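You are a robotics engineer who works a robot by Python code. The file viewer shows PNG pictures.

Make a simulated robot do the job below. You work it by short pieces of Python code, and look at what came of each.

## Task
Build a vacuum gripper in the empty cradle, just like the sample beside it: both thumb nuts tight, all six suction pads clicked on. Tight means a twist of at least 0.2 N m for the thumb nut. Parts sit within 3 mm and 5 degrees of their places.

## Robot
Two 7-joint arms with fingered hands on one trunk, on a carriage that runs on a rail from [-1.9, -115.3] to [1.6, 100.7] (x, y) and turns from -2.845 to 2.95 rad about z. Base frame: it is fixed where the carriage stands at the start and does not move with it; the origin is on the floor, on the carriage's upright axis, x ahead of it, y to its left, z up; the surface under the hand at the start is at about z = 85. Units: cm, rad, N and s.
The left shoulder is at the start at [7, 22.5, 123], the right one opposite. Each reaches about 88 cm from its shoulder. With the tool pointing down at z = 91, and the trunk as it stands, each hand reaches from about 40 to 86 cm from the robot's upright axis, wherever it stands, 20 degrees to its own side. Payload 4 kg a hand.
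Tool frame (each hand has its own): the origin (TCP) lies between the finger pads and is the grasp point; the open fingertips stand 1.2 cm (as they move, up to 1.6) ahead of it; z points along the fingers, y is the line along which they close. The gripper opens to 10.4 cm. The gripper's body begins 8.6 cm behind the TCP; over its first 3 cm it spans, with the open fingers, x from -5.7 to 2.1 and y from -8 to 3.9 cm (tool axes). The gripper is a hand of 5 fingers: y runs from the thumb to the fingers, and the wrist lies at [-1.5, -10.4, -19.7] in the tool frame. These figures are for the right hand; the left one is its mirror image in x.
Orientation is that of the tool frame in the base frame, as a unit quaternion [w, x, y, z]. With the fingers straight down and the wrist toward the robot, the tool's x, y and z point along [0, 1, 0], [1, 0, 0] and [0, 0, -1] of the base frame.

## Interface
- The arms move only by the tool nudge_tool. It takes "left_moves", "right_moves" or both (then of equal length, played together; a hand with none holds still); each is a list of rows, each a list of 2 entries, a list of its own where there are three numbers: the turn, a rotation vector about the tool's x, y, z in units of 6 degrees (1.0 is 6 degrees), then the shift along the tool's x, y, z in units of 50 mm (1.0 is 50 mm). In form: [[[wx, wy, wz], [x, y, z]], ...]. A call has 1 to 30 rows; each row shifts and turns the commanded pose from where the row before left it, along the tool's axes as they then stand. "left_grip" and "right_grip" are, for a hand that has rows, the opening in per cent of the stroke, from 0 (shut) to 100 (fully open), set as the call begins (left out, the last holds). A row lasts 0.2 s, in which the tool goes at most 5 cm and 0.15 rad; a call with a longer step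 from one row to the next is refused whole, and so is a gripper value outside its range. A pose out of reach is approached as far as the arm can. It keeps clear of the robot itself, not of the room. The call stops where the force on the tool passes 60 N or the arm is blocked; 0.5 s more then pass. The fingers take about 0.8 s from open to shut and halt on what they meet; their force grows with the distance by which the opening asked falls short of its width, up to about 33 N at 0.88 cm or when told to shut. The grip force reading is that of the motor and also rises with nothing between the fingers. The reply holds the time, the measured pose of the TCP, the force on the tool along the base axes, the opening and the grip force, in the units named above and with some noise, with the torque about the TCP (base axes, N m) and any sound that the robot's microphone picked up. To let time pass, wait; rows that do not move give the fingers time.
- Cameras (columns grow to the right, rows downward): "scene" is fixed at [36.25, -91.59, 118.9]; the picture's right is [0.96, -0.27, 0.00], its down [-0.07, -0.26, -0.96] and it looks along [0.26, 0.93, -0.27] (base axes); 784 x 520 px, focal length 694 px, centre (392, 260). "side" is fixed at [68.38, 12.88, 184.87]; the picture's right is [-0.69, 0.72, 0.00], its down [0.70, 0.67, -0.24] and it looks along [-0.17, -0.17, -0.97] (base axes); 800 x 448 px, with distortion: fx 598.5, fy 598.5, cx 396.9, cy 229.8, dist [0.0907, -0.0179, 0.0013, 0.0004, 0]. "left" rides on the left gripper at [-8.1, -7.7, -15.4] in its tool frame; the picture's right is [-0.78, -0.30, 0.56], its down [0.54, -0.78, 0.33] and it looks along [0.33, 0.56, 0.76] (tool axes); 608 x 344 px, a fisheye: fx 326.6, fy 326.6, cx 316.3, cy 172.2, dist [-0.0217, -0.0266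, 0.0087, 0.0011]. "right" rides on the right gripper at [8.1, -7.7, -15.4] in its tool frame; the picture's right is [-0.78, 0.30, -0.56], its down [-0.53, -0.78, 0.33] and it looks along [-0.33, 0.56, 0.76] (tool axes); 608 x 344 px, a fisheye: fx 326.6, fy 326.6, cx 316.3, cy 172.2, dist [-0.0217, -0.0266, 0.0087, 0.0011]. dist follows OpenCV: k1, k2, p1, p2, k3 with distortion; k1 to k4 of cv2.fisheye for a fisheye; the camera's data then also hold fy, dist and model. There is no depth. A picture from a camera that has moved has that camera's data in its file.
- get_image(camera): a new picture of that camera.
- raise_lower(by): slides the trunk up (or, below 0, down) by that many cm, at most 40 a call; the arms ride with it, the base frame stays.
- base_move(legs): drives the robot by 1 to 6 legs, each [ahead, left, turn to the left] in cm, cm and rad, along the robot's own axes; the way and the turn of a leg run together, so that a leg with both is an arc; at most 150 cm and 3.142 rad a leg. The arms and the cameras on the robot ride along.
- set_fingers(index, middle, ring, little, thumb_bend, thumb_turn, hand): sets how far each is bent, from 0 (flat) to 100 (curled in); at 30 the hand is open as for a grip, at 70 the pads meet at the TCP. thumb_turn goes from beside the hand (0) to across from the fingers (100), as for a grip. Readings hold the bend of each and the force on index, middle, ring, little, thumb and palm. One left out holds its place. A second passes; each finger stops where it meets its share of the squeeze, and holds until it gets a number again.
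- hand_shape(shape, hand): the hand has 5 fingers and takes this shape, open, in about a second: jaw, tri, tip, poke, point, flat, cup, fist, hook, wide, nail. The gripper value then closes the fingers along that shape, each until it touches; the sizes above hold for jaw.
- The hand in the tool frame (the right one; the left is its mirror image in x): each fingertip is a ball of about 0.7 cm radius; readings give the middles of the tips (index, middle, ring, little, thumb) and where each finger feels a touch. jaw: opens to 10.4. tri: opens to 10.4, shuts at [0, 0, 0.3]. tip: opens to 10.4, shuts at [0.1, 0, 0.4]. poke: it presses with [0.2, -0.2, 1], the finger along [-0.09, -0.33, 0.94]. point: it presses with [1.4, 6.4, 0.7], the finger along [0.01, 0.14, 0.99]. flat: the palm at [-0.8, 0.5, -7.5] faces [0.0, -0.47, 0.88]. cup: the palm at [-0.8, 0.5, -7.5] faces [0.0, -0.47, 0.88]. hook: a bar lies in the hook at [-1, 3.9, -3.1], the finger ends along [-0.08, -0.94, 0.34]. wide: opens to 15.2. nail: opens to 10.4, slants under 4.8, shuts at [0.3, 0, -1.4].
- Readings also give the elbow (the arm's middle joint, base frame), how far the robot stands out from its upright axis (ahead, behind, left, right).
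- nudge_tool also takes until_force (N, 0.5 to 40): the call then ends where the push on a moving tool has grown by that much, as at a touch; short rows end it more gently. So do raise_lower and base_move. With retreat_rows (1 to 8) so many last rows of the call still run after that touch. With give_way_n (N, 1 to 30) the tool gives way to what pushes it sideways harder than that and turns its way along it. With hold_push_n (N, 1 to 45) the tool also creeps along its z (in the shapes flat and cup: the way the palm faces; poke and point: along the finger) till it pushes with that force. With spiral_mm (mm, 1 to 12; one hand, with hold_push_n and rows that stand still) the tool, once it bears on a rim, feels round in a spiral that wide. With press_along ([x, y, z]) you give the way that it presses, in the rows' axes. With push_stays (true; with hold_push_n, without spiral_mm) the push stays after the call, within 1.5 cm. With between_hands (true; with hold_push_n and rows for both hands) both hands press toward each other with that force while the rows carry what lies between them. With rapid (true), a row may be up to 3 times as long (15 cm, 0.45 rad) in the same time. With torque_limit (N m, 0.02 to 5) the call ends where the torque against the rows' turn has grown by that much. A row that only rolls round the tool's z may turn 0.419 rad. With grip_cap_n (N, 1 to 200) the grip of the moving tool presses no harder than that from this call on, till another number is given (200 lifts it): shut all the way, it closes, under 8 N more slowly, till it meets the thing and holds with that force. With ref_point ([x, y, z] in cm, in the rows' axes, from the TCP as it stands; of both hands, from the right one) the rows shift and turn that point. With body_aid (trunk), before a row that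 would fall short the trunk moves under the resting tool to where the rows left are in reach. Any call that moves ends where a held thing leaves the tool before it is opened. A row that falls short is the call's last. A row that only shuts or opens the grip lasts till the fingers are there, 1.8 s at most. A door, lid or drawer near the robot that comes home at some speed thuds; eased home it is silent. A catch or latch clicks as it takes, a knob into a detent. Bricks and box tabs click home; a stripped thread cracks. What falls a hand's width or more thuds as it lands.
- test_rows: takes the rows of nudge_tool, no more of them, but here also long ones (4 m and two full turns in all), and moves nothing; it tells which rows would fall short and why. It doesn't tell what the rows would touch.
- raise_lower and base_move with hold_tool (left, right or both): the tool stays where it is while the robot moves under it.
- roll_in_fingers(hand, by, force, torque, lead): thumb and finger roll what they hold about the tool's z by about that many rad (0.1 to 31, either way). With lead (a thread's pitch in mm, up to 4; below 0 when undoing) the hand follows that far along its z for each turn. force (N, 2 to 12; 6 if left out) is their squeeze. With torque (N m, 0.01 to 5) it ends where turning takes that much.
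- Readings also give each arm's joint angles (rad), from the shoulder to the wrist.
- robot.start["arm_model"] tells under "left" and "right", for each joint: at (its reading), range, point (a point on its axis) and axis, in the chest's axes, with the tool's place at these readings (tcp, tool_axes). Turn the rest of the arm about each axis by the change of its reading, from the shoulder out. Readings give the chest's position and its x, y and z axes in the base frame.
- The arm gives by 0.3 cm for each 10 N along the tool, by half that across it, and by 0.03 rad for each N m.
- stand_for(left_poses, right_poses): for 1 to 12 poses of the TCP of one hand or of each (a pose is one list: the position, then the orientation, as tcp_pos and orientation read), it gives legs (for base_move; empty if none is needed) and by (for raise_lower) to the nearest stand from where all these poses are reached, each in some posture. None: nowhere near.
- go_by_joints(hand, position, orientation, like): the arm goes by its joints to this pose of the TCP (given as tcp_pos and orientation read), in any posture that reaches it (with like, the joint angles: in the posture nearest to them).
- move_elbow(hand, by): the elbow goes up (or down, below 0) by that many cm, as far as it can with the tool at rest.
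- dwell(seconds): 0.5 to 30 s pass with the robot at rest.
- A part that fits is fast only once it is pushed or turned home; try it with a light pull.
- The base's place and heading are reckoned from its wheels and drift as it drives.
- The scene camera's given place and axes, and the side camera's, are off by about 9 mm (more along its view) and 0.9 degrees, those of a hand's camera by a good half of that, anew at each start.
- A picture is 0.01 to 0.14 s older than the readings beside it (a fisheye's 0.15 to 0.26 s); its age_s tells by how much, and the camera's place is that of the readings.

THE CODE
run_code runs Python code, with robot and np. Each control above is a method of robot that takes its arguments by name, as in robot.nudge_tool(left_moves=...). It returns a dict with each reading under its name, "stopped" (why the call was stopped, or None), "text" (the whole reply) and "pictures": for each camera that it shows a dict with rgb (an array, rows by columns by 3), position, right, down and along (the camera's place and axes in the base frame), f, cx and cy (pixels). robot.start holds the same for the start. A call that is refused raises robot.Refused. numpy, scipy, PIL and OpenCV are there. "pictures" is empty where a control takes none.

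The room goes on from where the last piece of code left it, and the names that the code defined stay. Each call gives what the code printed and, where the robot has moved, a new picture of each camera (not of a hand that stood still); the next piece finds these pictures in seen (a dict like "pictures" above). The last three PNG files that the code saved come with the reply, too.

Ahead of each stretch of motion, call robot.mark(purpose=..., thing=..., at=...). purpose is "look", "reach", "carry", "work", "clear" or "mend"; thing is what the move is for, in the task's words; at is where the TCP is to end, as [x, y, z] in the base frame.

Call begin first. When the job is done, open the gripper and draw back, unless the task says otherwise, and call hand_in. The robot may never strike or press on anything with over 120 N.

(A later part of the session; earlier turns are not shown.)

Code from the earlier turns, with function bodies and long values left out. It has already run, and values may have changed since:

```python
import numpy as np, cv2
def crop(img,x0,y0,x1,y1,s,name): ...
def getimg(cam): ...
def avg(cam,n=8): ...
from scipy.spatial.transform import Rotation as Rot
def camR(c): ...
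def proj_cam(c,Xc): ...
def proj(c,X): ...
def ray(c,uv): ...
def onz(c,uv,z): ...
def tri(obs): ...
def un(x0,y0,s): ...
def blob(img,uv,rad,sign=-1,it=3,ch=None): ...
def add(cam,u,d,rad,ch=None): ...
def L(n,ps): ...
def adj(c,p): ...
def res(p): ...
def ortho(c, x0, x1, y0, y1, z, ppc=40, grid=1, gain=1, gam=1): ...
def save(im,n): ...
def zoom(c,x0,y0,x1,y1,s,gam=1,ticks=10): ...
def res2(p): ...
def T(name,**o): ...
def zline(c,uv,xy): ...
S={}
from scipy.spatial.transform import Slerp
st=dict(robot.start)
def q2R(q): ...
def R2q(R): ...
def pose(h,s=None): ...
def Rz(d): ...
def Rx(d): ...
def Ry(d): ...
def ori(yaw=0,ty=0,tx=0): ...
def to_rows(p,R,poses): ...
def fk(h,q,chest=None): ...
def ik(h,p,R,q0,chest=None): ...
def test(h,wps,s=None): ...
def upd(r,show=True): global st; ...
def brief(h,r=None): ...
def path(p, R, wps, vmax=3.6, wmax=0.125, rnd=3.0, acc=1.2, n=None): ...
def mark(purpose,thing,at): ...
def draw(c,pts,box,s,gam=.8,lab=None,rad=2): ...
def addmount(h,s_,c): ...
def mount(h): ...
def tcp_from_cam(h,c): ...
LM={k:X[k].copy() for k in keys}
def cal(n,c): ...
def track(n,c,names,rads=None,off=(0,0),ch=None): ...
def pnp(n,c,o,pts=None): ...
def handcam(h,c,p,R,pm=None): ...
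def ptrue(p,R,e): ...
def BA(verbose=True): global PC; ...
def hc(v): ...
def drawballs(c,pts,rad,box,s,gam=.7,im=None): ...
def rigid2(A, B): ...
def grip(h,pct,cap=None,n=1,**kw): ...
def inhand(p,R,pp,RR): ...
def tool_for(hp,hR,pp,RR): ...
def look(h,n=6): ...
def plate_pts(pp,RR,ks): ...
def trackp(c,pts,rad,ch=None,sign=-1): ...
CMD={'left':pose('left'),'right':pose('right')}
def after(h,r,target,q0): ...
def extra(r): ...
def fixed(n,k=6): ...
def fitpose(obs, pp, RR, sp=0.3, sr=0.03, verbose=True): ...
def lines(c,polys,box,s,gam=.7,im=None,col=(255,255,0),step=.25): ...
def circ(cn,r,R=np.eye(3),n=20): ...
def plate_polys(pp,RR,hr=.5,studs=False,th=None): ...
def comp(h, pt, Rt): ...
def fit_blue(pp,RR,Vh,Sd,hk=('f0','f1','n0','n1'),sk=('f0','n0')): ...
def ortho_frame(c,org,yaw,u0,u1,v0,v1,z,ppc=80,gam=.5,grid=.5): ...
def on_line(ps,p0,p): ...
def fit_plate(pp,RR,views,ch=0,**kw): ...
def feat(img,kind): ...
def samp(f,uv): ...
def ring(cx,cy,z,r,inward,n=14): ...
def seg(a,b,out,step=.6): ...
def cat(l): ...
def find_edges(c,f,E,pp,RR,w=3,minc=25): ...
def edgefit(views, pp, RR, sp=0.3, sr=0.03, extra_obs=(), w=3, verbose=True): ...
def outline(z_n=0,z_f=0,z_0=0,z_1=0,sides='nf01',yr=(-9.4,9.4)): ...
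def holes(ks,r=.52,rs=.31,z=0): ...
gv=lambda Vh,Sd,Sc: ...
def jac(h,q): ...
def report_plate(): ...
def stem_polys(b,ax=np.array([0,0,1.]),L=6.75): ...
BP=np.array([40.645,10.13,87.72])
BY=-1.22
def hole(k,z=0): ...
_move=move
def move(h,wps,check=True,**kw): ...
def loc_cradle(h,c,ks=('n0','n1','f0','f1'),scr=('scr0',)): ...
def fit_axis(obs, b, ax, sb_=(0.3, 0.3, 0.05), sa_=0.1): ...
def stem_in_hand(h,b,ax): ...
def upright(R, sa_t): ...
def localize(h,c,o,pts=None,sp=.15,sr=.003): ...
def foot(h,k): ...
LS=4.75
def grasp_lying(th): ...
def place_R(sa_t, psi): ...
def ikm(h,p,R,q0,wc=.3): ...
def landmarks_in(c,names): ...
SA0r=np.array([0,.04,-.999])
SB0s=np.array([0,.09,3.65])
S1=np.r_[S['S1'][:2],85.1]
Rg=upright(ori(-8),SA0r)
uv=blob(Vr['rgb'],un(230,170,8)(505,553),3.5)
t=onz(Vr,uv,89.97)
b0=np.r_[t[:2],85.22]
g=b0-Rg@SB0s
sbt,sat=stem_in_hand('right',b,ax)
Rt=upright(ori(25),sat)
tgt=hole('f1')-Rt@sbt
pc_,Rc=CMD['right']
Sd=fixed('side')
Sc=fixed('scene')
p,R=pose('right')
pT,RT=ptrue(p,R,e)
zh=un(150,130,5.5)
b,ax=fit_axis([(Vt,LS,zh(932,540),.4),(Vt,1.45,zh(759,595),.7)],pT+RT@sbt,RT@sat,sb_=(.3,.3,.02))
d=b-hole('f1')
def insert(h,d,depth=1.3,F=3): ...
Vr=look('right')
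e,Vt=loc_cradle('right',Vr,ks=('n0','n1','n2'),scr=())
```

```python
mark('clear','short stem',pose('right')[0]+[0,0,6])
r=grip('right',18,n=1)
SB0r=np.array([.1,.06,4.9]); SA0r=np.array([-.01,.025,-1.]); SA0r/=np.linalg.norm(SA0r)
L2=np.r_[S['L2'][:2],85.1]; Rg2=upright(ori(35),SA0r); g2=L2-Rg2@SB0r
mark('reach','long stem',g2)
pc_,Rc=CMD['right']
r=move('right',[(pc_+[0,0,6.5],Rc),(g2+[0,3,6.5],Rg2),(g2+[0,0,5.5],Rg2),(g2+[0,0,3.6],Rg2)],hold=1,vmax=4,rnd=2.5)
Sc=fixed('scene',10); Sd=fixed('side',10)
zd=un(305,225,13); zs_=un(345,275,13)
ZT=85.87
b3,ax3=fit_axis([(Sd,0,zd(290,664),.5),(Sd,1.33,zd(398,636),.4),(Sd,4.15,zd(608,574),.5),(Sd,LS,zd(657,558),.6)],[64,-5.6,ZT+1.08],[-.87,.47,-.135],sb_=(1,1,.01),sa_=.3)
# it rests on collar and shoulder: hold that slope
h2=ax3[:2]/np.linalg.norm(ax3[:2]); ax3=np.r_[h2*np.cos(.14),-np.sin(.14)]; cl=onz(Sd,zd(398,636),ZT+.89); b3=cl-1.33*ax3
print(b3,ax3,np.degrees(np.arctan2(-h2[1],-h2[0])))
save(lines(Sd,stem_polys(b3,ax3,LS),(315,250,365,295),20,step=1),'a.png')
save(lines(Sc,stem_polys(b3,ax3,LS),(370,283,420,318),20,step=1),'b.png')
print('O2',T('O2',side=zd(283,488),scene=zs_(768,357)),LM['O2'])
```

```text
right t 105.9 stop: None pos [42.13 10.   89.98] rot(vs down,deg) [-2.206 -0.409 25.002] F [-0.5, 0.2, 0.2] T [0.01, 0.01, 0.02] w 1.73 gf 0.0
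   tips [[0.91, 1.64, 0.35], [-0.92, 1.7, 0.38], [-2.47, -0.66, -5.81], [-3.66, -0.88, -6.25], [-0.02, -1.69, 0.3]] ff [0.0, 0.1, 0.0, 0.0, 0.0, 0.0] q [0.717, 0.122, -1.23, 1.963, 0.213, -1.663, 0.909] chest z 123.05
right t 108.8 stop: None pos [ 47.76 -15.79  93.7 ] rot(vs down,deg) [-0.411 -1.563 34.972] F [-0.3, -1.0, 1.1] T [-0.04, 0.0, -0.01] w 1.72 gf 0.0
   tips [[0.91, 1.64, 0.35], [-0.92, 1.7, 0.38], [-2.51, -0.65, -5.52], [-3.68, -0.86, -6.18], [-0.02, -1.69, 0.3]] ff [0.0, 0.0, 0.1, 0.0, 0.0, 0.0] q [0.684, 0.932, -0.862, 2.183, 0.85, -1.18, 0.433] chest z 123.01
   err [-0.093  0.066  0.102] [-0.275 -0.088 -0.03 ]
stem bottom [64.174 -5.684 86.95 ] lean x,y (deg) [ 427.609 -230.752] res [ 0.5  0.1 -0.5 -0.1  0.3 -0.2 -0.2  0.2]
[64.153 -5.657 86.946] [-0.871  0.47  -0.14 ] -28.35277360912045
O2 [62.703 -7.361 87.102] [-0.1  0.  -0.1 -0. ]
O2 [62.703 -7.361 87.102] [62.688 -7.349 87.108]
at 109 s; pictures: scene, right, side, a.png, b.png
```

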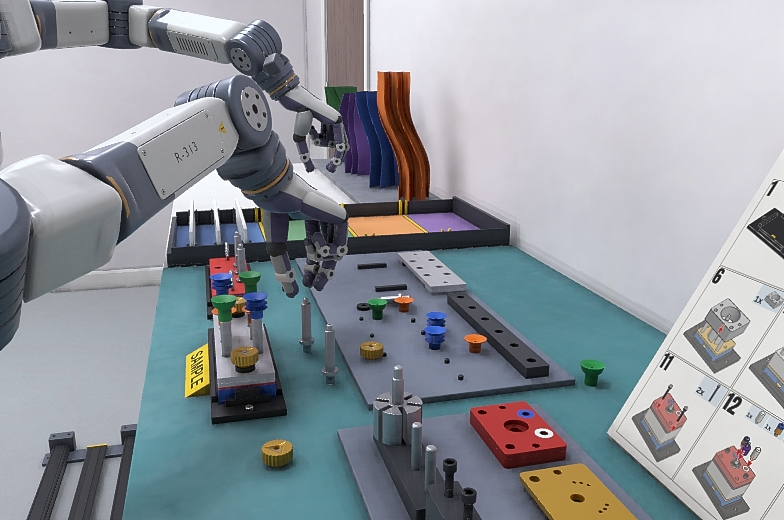

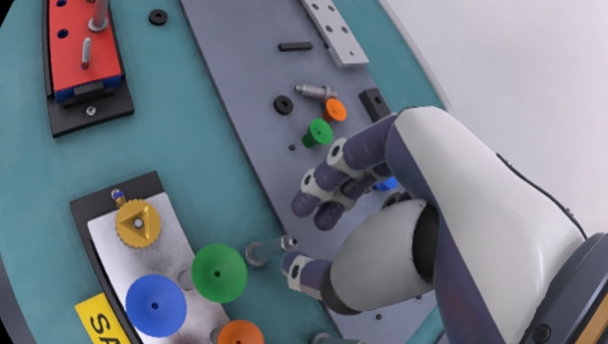

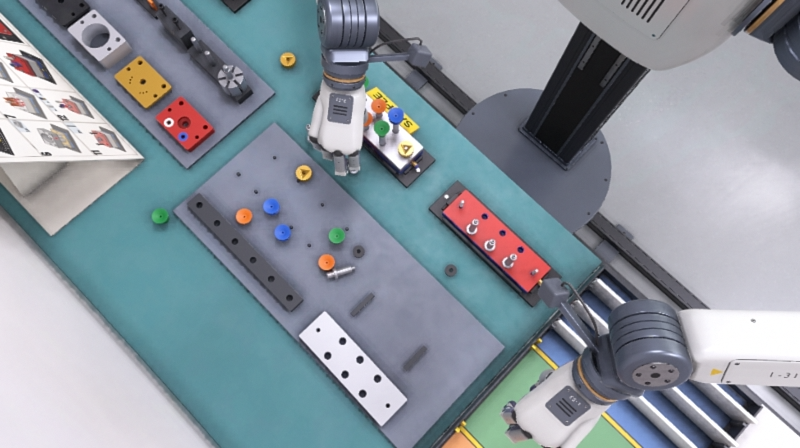

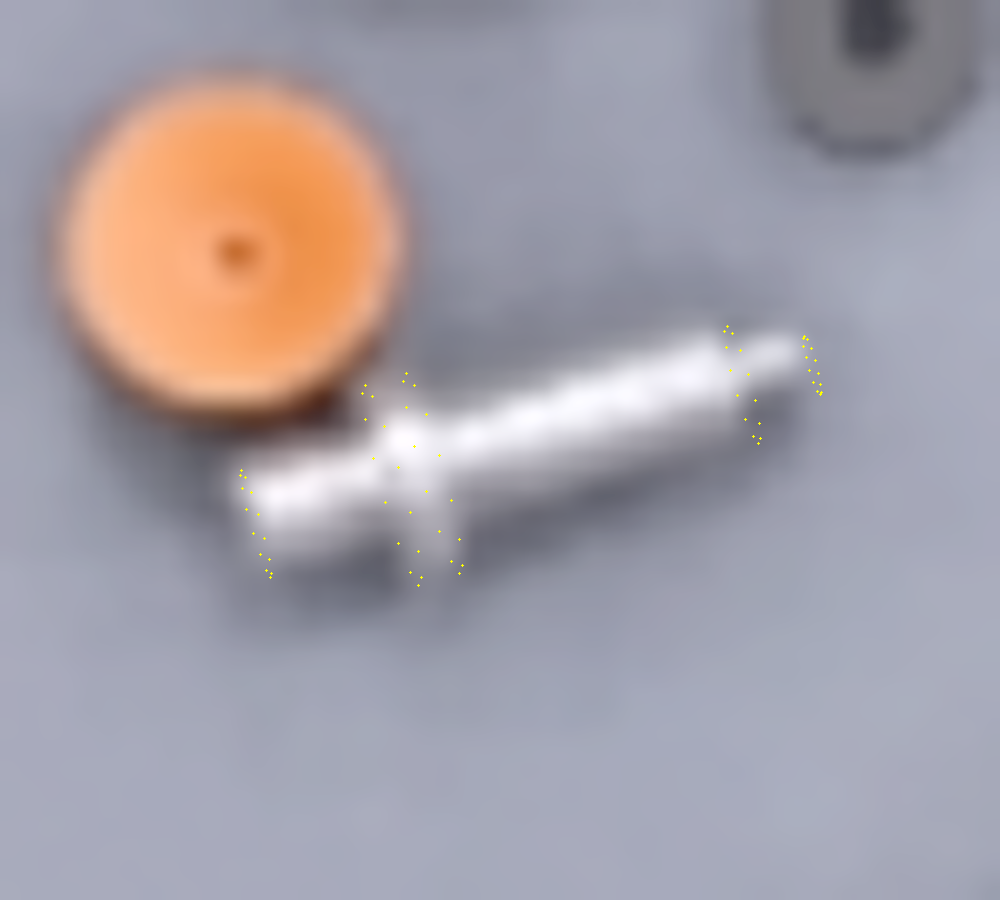

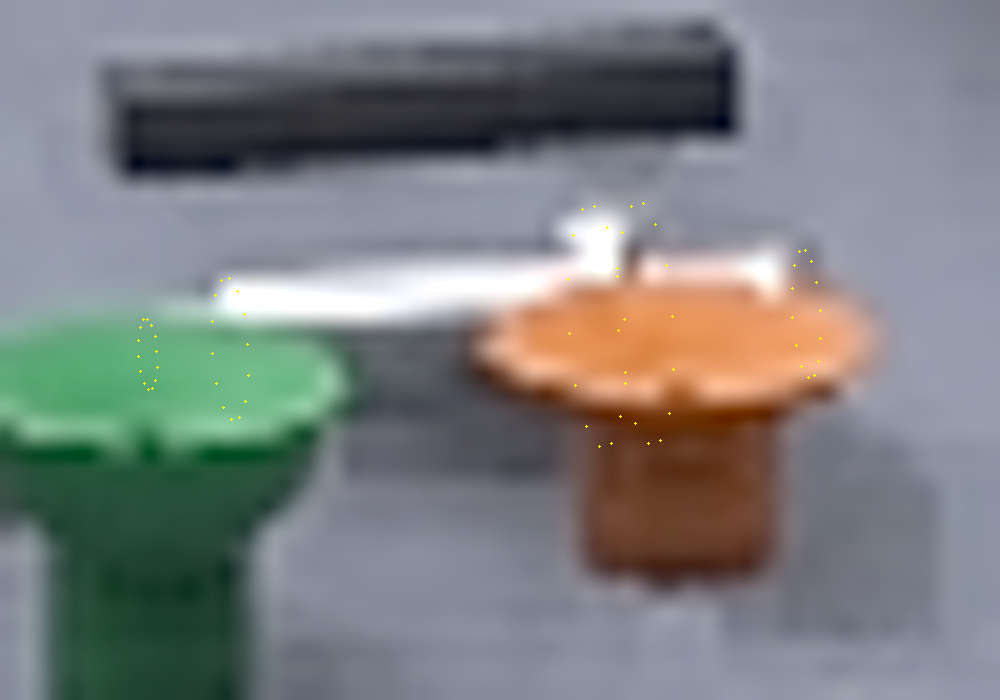

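```python
hd=np.degrees(np.arctan2(-h2[1],-h2[0]))   # heading from tip to foot
def pickR(th): return ori(hd-90,ty=th)
for th in [50,55]:
    Rg=pickR(th); G=b3+ax3*2.4; g=G-Rg@[-.15,0,-.7]; sa_t=Rg.T@ax3; sb_t=Rg.T@(b3-g)
    print(th,'z',Rg[:,2],'g',g,'cam',g+Rg@[-8.1,-7.7,-15.4],'wrist',g+Rg@[1.5,-10.4,-19.7],'axis in tool',sa_t)
    for yw in [35,45,55]:
        Rp=place_R(sa_t,yw-90); tp_=hole('n1',-1.15)-Rp@sb_t
        pc_,Rc=CMD['left']
        ps=path(pc_,Rc,[(g+[0,2,9],Rg),(g+[0,0,4],Rg)]); n1=len(ps)
        Rm=Slerp([0,1],Rot.from_matrix([Rg,Rp]))(.5).as_matrix()
        t=test('left',[(g+[0,2,9],Rg),(g,Rg),(g+[0,0,9],Rg),((g+tp_)/2+[0,0,11],Rm),(tp_+[0,0,8],Rp),(tp_,Rp)]).split('\n')[0]
        print('  yaw',yw,'turn',np.degrees(Rot.from_matrix(Rg.T@Rp).as_rotvec()),'wrist',tp_+Rp@[1.5,-10.4,-19.7],t[:200])
```

```text
50 z [ 0.674 -0.364 -0.643] g [62.618 -4.829 86.276] cam [51.311 10.022 89.97 ] wrist [ 55.125  11.032 100.088] axis in tool [-0.743  0.    -0.669]
  yaw 35 turn [   2.764  -28.615 -160.051] wrist [ 21.792  16.673 100.452] left hand would fall short: row 5 (row 5: joint 4 at its end (1 is at the shoulder); short by 3.6 cm and 0.349 rad; another posture of the arm reaches the last pose; with body_aid the robot looks for 
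  yaw 45 turn [   2.902  -18.562 -168.056] wrist [ 20.924  13.578 100.452] left hand would fall short: row 5 (row 5: joint 4 at its end (1 is at the shoulder); short by 3.3 cm and 0.332 rad; another posture of the arm reaches the last pose; with body_aid the robot looks for 
  yaw 55 turn [   3.03    -7.692 -175.447] wrist [ 20.606  10.379 100.452] left hand would fall short: row 5 (row 5: the arm would meet the robot's body; short by 3.5 cm and 0.384 rad; another posture of the arm reaches the last pose; with body_aid the robot looks for a plac
55 z [ 0.721 -0.389 -0.574] g [62.641 -4.842 86.332] cam [51.108 10.132 88.53 ] wrist [54.136 11.566 98.86 ] axis in tool [-0.682  0.    -0.731]
  yaw 35 turn [  16.703  -28.615 -159.201] wrist [ 22.399  15.806 101.735] left hand would fall short: row 5, 6 (row 5: joint 4 at its end (1 is at the shoulder); short by 4.0 cm and 0.401 rad; another posture of the arm reaches the last pose; with body_aid the robot looks f
  yaw 45 turn [  17.538  -18.562 -167.163] wrist [ 21.672  12.829 101.735] left hand would fall short: row 5 (row 5: joint 4 at its end (1 is at the shoulder); short by 3.4 cm and 0.349 rad; another posture of the arm reaches the last pose; with body_aid the robot looks for 
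  yaw 55 turn [  18.309   -7.692 -174.515] wrist [ 21.473   9.772 101.735] left hand would fall short: row 5 (row 5: joint 4, 6 at its end (1 is at the shoulder); short by 1.5 cm and 0.14 rad; another posture of the arm reaches the last pose; with body_aid the robot looks fo
at 109 s; pictures: scene, side
```

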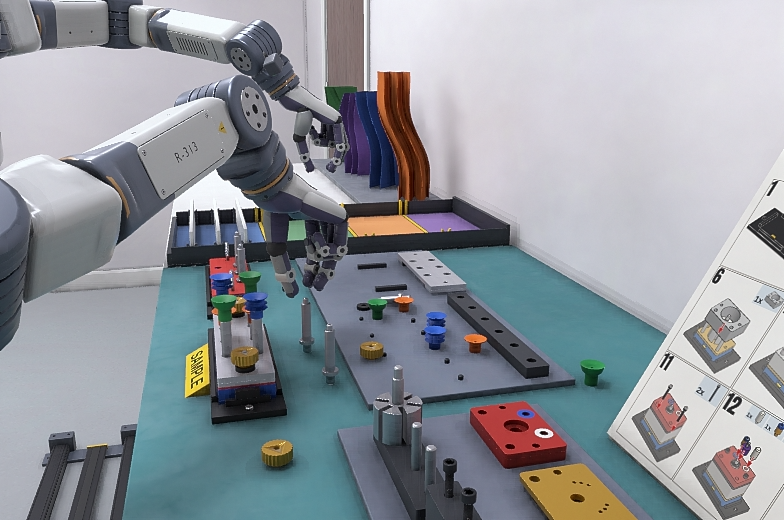

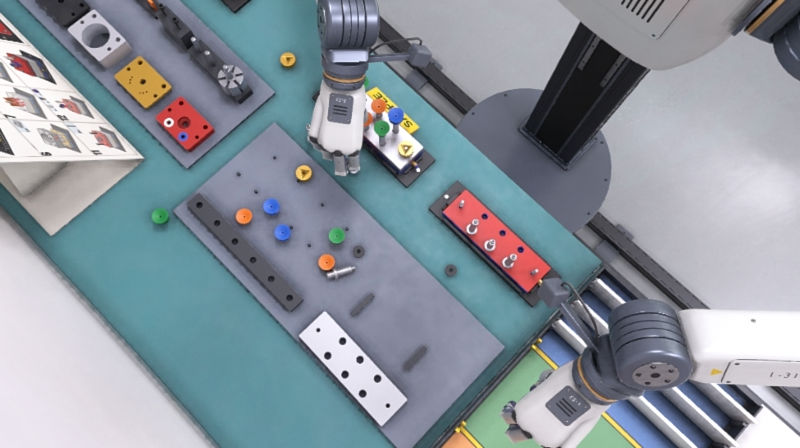

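```python
Rg=pickR(53); G=b3+ax3*2.4; g=G-Rg@[-.15,0,-.7]; sa_t=Rg.T@ax3; sb_t=Rg.T@(b3-g)
Rp=place_R(sa_t,-45); tp_=hole('n1',-1.15)-Rp@sb_t
ch=np.array(st['chest position'])+[0,0,7]; q=np.array(st['left_joint angles'])
for p_,R_ in [(g+[0,2,9],Rg),(g,Rg),(tp_+[0,0,8],Rp),(tp_,Rp)]:
    q,er=ik('left',p_,R_,q,ch); print(q,round(er,2))
mark('mend','fallen short stem',g)
r=upd(robot.raise_lower(by=7)); 
for h in CMD: CMD[h]=(CMD[h][0]+[0,0,7],CMD[h][1]); brief(h); print('   err',pose(h)[0]-CMD[h][0])
Rm=Slerp([0,1],Rot.from_matrix([Rg,Rp]))(.5).as_matrix()
print(test('left',[(g+[0,2,9],Rg),(g,Rg),(g+[0,0,9],Rg),((g+tp_)/2+[0,0,11],Rm),(tp_+[0,0,8],Rp),(tp_,Rp)]).split('\n')[0])
```

```text
[ 1.456  0.433 -2.075  1.405  0.192  0.22   0.09 ] 0.0
[ 1.216  0.318 -1.985  1.149  0.168  0.281 -0.035] 0.0
[-0.636 -0.381 -0.234  2.427 -0.331 -0.84   0.881] 0.0
[-0.643 -0.327 -0.148  2.203 -0.283 -0.601  0.949] 0.0
left t 110.2 stop: None pos [ 58.15  28.04 107.72] rot(vs down,deg) [-0.243  0.081 -0.162] F [-0.3, -0.4, -0.9] T [0.03, 0.02, 0.03] w 2.11 gf 0.1
   tips [[-0.9, 1.74, 0.39], [0.77, 1.85, 0.39], [2.51, -0.62, -5.63], [3.63, -0.79, -6.26], [-0.04, -1.87, 0.29]] ff [0.0, 0.1, 0.0, 0.0, 0.1, 0.1] q [1.745, 1.072, -1.864, 1.911, 1.059, -1.009, 1.023] chest z 130.07
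   err [ 0.15  0.04 -0.28]
right t 110.2 stop: None pos [ 47.8  -15.71 100.63] rot(vs down,deg) [-0.411 -1.563 34.972] F [0.5, 0.2, 0.3] T [0.01, -0.01, 0.0] w 1.72 gf 0.0
   tips [[0.91, 1.64, 0.35], [-0.92, 1.7, 0.38], [-2.51, -0.65, -5.52], [-3.68, -0.86, -6.18], [-0.02, -1.69, 0.3]] ff [0.0, 0.0, 0.0, 0.0, 0.0, 0.1] q [0.693, 0.935, -0.876, 2.183, 0.848, -1.173, 0.44] chest z 130.07
   err [-0.053  0.146  0.032]
every row is in reach
at 110 s; pictures: scene, right, left, side
```

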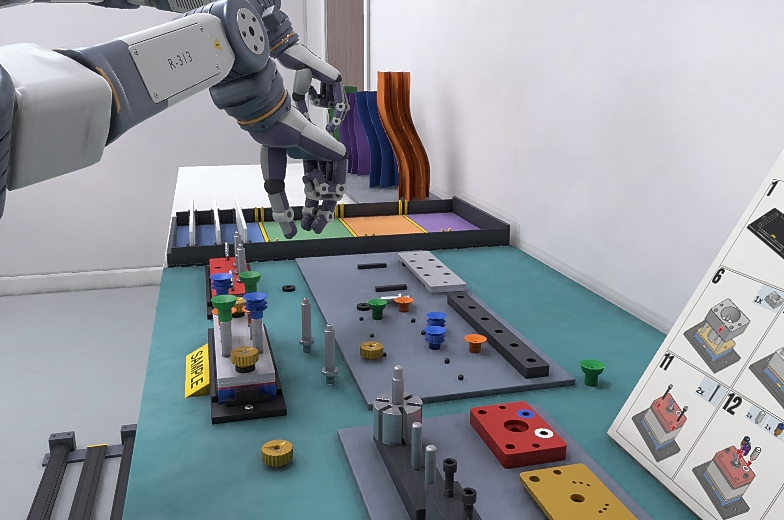

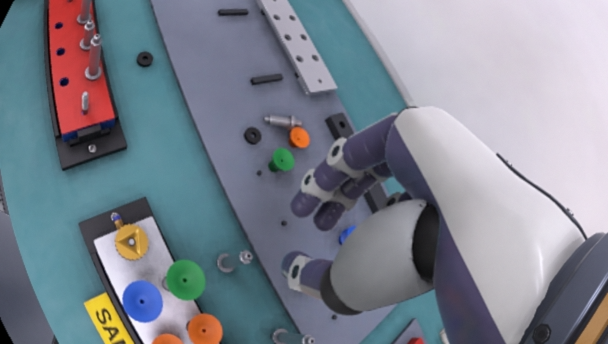

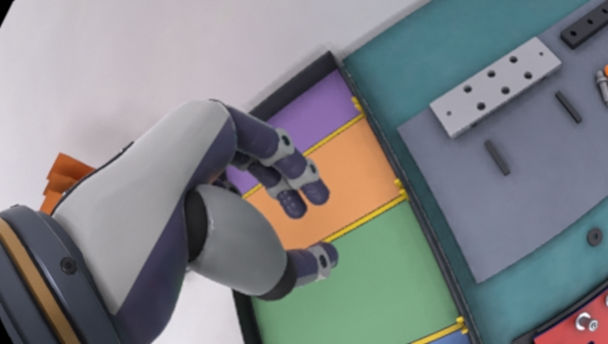

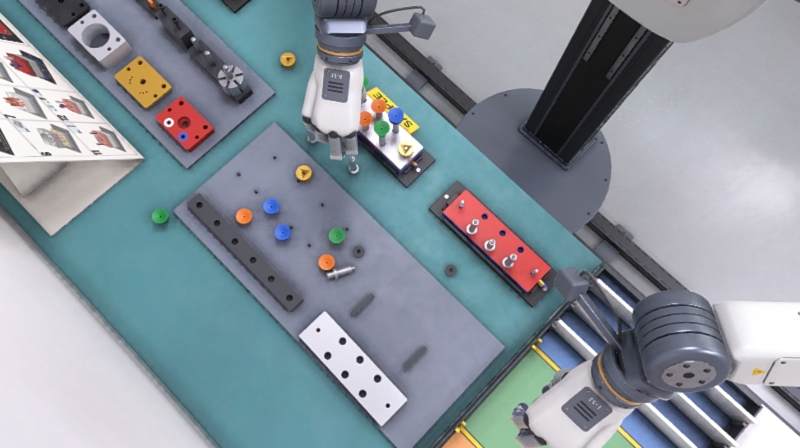

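```python
r=upd(robot.hand_shape(shape='nail',hand='left'))
r=move('left',[(g+[0,1.5,8],Rg),(g+[0,0,3.0],Rg)],grip=19,hold=3,vmax=4,wmax=.135)
Vh=look('left',8); Sc=fixed('scene',8); Sd=fixed('side',8); Vr=look('right',8)
p,R=pose('left'); tips=p+np.array(st['left_fingertips'])@R.T
save(lines(Vh,stem_polys(b3,ax3,LS),(260,140,420,300),7,step=1,im=drawballs(Vh,tips[[0,4]],.7,(260,140,420,300),7)),'a.png')
save(drawballs(Sd,tips[[0,4]],.7,(305,225,395,305),12),'b.png')
save(drawballs(Sc,tips[[0,4]],.7,(330,235,430,320),11),'c.png')
```

```text
left t 116.1 stop: None pos [62.55 -5.   89.37] rot(vs down,deg) [  32.205  -54.141 -108.182] F [0.0, 1.0, -0.2] T [-0.03, 0.01, 0.03] w 1.93 gf 0.1
   tips [[-0.31, 1.67, -1.31], [0.94, -0.31, -4.82], [2.5, -0.67, -5.44], [3.7, -0.76, -6.18], [-0.24, -1.9, -1.49]] ff [0.0, 0.1, 0.0, 0.1, 0.0, 0.0] q [1.239, 0.363, -1.92, 1.234, -0.101, 0.243, 0.222] chest z 130.08
   err [-0.083 -0.163  0.061] [-0.186  0.022  0.193]
   > left_mean force: [-0.08, 0.34, -0.23]
   > right_mean force: [-0.23, -0.17, -0.11]
at 116 s; pictures: scene, left, side, a.png, b.png, c.png
```

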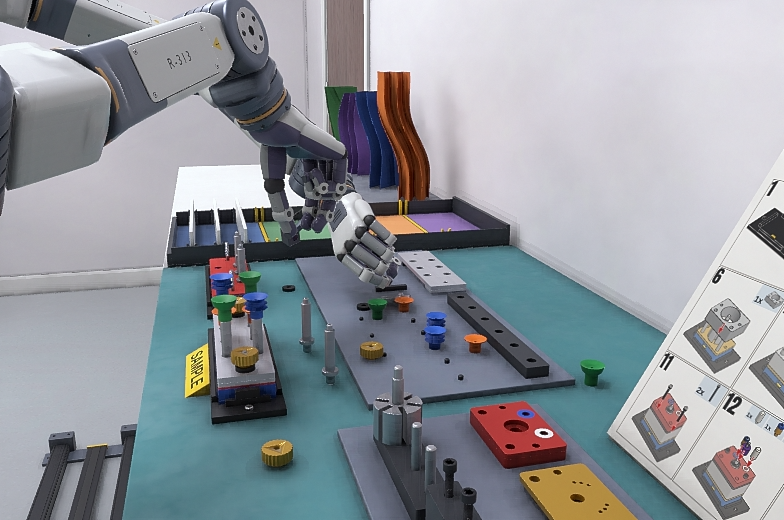

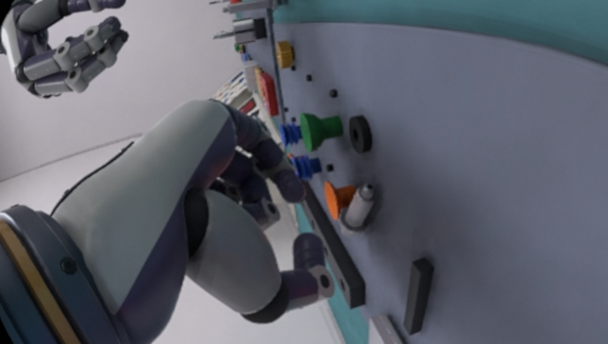

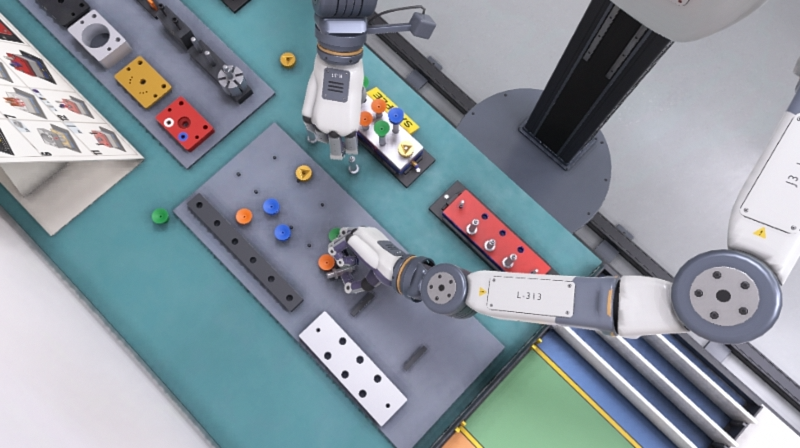

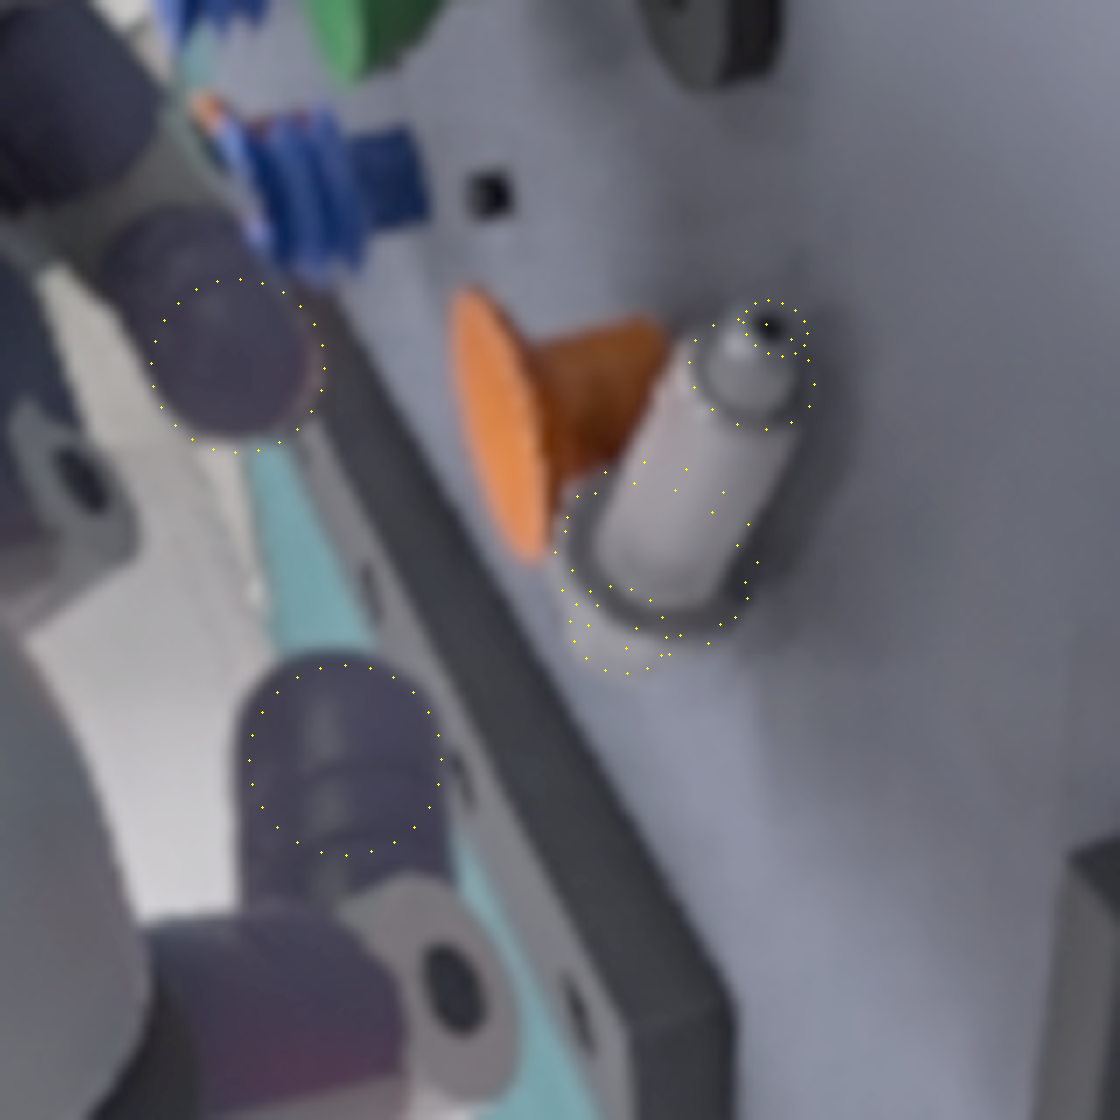

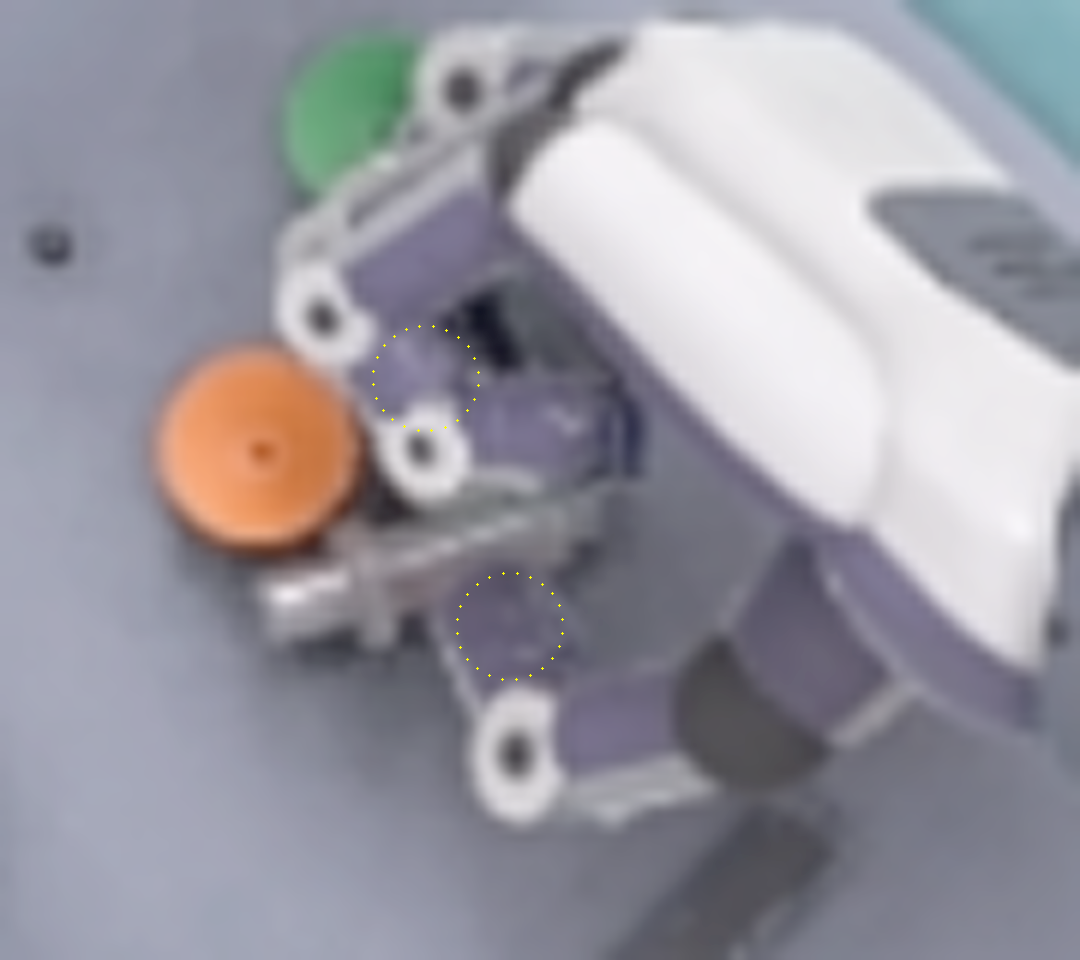

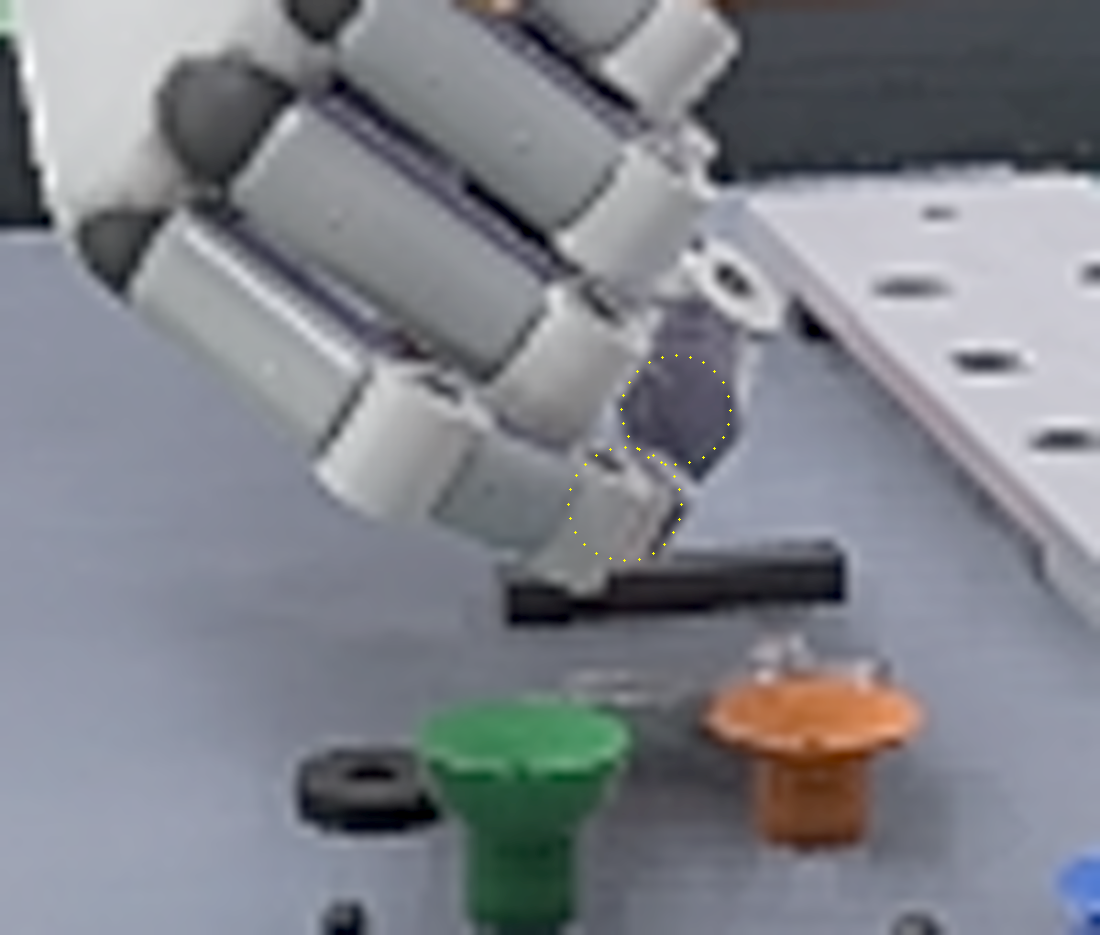

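```python
import inspect
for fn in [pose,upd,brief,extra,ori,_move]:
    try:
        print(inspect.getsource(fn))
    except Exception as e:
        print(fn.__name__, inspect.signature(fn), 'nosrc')
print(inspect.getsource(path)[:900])
print(CMD['left'], hd, b3, ax3, g)
print({k:v for k,v in st.items() if k not in('pictures','text')})
cl=look('left'); cs=fixed('side'); cc=fixed('scene')
save(zoom(cl,0,0,608,344,2,.8),'a.png'); save(zoom(cs,0,0,800,448,2,.8),'b.png'); save(zoom(cc,250,100,600,400,4,.8),'c.png')
```

```text
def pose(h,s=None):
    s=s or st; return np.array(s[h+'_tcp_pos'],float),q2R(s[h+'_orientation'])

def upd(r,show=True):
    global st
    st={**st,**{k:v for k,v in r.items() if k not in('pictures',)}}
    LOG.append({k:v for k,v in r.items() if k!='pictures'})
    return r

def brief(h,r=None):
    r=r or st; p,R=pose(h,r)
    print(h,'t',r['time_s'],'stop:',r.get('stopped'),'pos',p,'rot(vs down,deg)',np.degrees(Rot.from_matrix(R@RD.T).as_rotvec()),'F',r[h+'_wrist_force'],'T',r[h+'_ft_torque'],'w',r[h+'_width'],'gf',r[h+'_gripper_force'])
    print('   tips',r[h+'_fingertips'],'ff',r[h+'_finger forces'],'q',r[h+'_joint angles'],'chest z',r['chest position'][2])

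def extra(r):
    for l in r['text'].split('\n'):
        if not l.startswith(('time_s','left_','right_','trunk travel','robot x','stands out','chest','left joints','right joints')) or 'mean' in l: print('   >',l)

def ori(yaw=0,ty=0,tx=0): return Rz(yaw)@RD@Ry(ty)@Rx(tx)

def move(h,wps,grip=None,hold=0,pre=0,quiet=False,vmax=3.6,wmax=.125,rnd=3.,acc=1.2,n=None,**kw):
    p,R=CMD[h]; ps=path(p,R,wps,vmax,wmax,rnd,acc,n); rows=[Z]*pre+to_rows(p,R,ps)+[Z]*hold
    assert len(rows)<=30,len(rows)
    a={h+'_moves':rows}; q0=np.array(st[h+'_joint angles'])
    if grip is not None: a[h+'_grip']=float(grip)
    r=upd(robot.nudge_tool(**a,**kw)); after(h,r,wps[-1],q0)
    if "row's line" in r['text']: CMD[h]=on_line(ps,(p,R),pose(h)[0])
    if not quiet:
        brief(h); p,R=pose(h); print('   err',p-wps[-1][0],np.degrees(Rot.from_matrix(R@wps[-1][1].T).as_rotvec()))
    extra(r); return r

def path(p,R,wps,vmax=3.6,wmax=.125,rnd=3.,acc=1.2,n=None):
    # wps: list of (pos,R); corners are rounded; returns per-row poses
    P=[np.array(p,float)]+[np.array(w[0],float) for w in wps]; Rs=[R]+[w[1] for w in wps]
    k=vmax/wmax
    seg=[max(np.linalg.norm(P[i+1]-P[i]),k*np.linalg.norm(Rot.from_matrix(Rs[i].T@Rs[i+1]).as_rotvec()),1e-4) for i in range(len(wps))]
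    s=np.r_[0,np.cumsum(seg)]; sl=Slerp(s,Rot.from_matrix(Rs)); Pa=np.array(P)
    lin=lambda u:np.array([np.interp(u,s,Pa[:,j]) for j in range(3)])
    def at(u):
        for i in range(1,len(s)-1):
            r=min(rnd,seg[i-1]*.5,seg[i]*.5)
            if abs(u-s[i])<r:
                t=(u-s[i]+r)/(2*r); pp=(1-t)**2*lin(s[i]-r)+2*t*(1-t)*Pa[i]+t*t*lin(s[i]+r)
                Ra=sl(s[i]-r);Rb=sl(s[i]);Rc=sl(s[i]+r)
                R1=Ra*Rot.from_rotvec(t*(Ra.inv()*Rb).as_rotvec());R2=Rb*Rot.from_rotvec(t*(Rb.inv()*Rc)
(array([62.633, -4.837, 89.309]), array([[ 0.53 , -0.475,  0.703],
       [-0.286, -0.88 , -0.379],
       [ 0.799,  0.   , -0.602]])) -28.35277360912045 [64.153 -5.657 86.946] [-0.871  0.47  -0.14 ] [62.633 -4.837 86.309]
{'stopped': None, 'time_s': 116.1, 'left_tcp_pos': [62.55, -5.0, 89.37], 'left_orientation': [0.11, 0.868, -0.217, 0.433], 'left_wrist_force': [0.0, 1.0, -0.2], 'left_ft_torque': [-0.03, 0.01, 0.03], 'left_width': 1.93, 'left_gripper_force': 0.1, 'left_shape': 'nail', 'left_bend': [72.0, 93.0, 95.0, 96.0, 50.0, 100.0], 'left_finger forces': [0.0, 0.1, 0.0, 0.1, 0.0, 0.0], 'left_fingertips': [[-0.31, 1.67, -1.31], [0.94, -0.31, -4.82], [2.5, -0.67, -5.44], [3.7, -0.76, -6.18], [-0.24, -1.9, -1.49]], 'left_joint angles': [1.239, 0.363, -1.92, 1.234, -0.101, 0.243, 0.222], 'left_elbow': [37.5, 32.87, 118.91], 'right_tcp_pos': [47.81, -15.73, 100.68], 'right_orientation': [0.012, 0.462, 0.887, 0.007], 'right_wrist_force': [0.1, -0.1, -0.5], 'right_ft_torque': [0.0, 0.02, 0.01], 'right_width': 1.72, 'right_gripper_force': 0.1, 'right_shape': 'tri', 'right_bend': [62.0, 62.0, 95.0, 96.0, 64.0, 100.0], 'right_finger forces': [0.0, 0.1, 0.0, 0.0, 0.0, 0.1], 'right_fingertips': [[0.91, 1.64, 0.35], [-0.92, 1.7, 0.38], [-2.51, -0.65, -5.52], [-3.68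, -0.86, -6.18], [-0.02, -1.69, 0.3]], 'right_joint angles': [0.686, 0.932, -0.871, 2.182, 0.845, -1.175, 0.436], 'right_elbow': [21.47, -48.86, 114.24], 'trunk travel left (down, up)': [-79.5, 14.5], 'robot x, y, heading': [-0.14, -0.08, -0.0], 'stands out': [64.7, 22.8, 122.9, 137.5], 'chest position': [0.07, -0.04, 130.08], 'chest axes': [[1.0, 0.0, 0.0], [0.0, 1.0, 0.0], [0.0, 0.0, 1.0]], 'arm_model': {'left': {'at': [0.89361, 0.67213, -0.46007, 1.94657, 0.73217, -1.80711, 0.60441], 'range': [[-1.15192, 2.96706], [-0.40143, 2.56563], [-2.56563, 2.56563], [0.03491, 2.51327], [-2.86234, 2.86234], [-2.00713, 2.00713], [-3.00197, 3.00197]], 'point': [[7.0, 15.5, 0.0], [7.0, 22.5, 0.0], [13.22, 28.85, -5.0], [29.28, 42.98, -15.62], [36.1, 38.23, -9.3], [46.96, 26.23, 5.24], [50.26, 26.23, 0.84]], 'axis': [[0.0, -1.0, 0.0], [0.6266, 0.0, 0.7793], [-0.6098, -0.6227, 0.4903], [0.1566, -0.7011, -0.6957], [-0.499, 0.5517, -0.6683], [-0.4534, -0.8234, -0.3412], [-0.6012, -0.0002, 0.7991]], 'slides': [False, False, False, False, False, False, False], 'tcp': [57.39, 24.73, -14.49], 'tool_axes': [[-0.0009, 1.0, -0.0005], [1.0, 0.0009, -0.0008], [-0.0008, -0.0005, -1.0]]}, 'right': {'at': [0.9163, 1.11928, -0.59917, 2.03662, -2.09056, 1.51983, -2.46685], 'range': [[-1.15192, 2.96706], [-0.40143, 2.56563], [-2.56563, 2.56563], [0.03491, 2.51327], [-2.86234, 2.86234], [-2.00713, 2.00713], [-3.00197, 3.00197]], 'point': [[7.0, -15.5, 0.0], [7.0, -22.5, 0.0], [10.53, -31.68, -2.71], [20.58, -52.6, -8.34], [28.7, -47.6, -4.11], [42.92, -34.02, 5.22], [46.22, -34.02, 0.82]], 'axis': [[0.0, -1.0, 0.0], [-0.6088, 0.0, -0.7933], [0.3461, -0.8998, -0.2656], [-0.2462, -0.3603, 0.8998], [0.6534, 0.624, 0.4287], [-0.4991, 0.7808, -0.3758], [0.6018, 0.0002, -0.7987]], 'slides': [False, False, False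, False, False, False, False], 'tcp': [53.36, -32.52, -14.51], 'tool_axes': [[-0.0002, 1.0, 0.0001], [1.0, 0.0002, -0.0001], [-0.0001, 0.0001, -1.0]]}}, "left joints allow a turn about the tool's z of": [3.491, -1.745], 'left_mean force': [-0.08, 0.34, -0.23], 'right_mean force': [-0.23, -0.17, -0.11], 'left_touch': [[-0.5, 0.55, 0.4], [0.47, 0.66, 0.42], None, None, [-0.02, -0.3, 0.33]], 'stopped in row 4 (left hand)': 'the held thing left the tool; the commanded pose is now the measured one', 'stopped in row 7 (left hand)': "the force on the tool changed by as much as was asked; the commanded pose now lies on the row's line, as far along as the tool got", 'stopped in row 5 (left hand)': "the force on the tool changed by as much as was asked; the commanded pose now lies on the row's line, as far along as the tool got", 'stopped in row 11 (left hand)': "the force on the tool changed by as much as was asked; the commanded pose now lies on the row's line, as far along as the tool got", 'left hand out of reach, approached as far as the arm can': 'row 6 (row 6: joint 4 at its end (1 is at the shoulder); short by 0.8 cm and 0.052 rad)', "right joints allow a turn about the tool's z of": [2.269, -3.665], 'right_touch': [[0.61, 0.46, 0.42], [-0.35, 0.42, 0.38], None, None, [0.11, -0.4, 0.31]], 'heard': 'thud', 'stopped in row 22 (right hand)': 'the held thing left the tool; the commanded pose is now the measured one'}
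at 116 s; pictures: a.png, b.png, c.png
```

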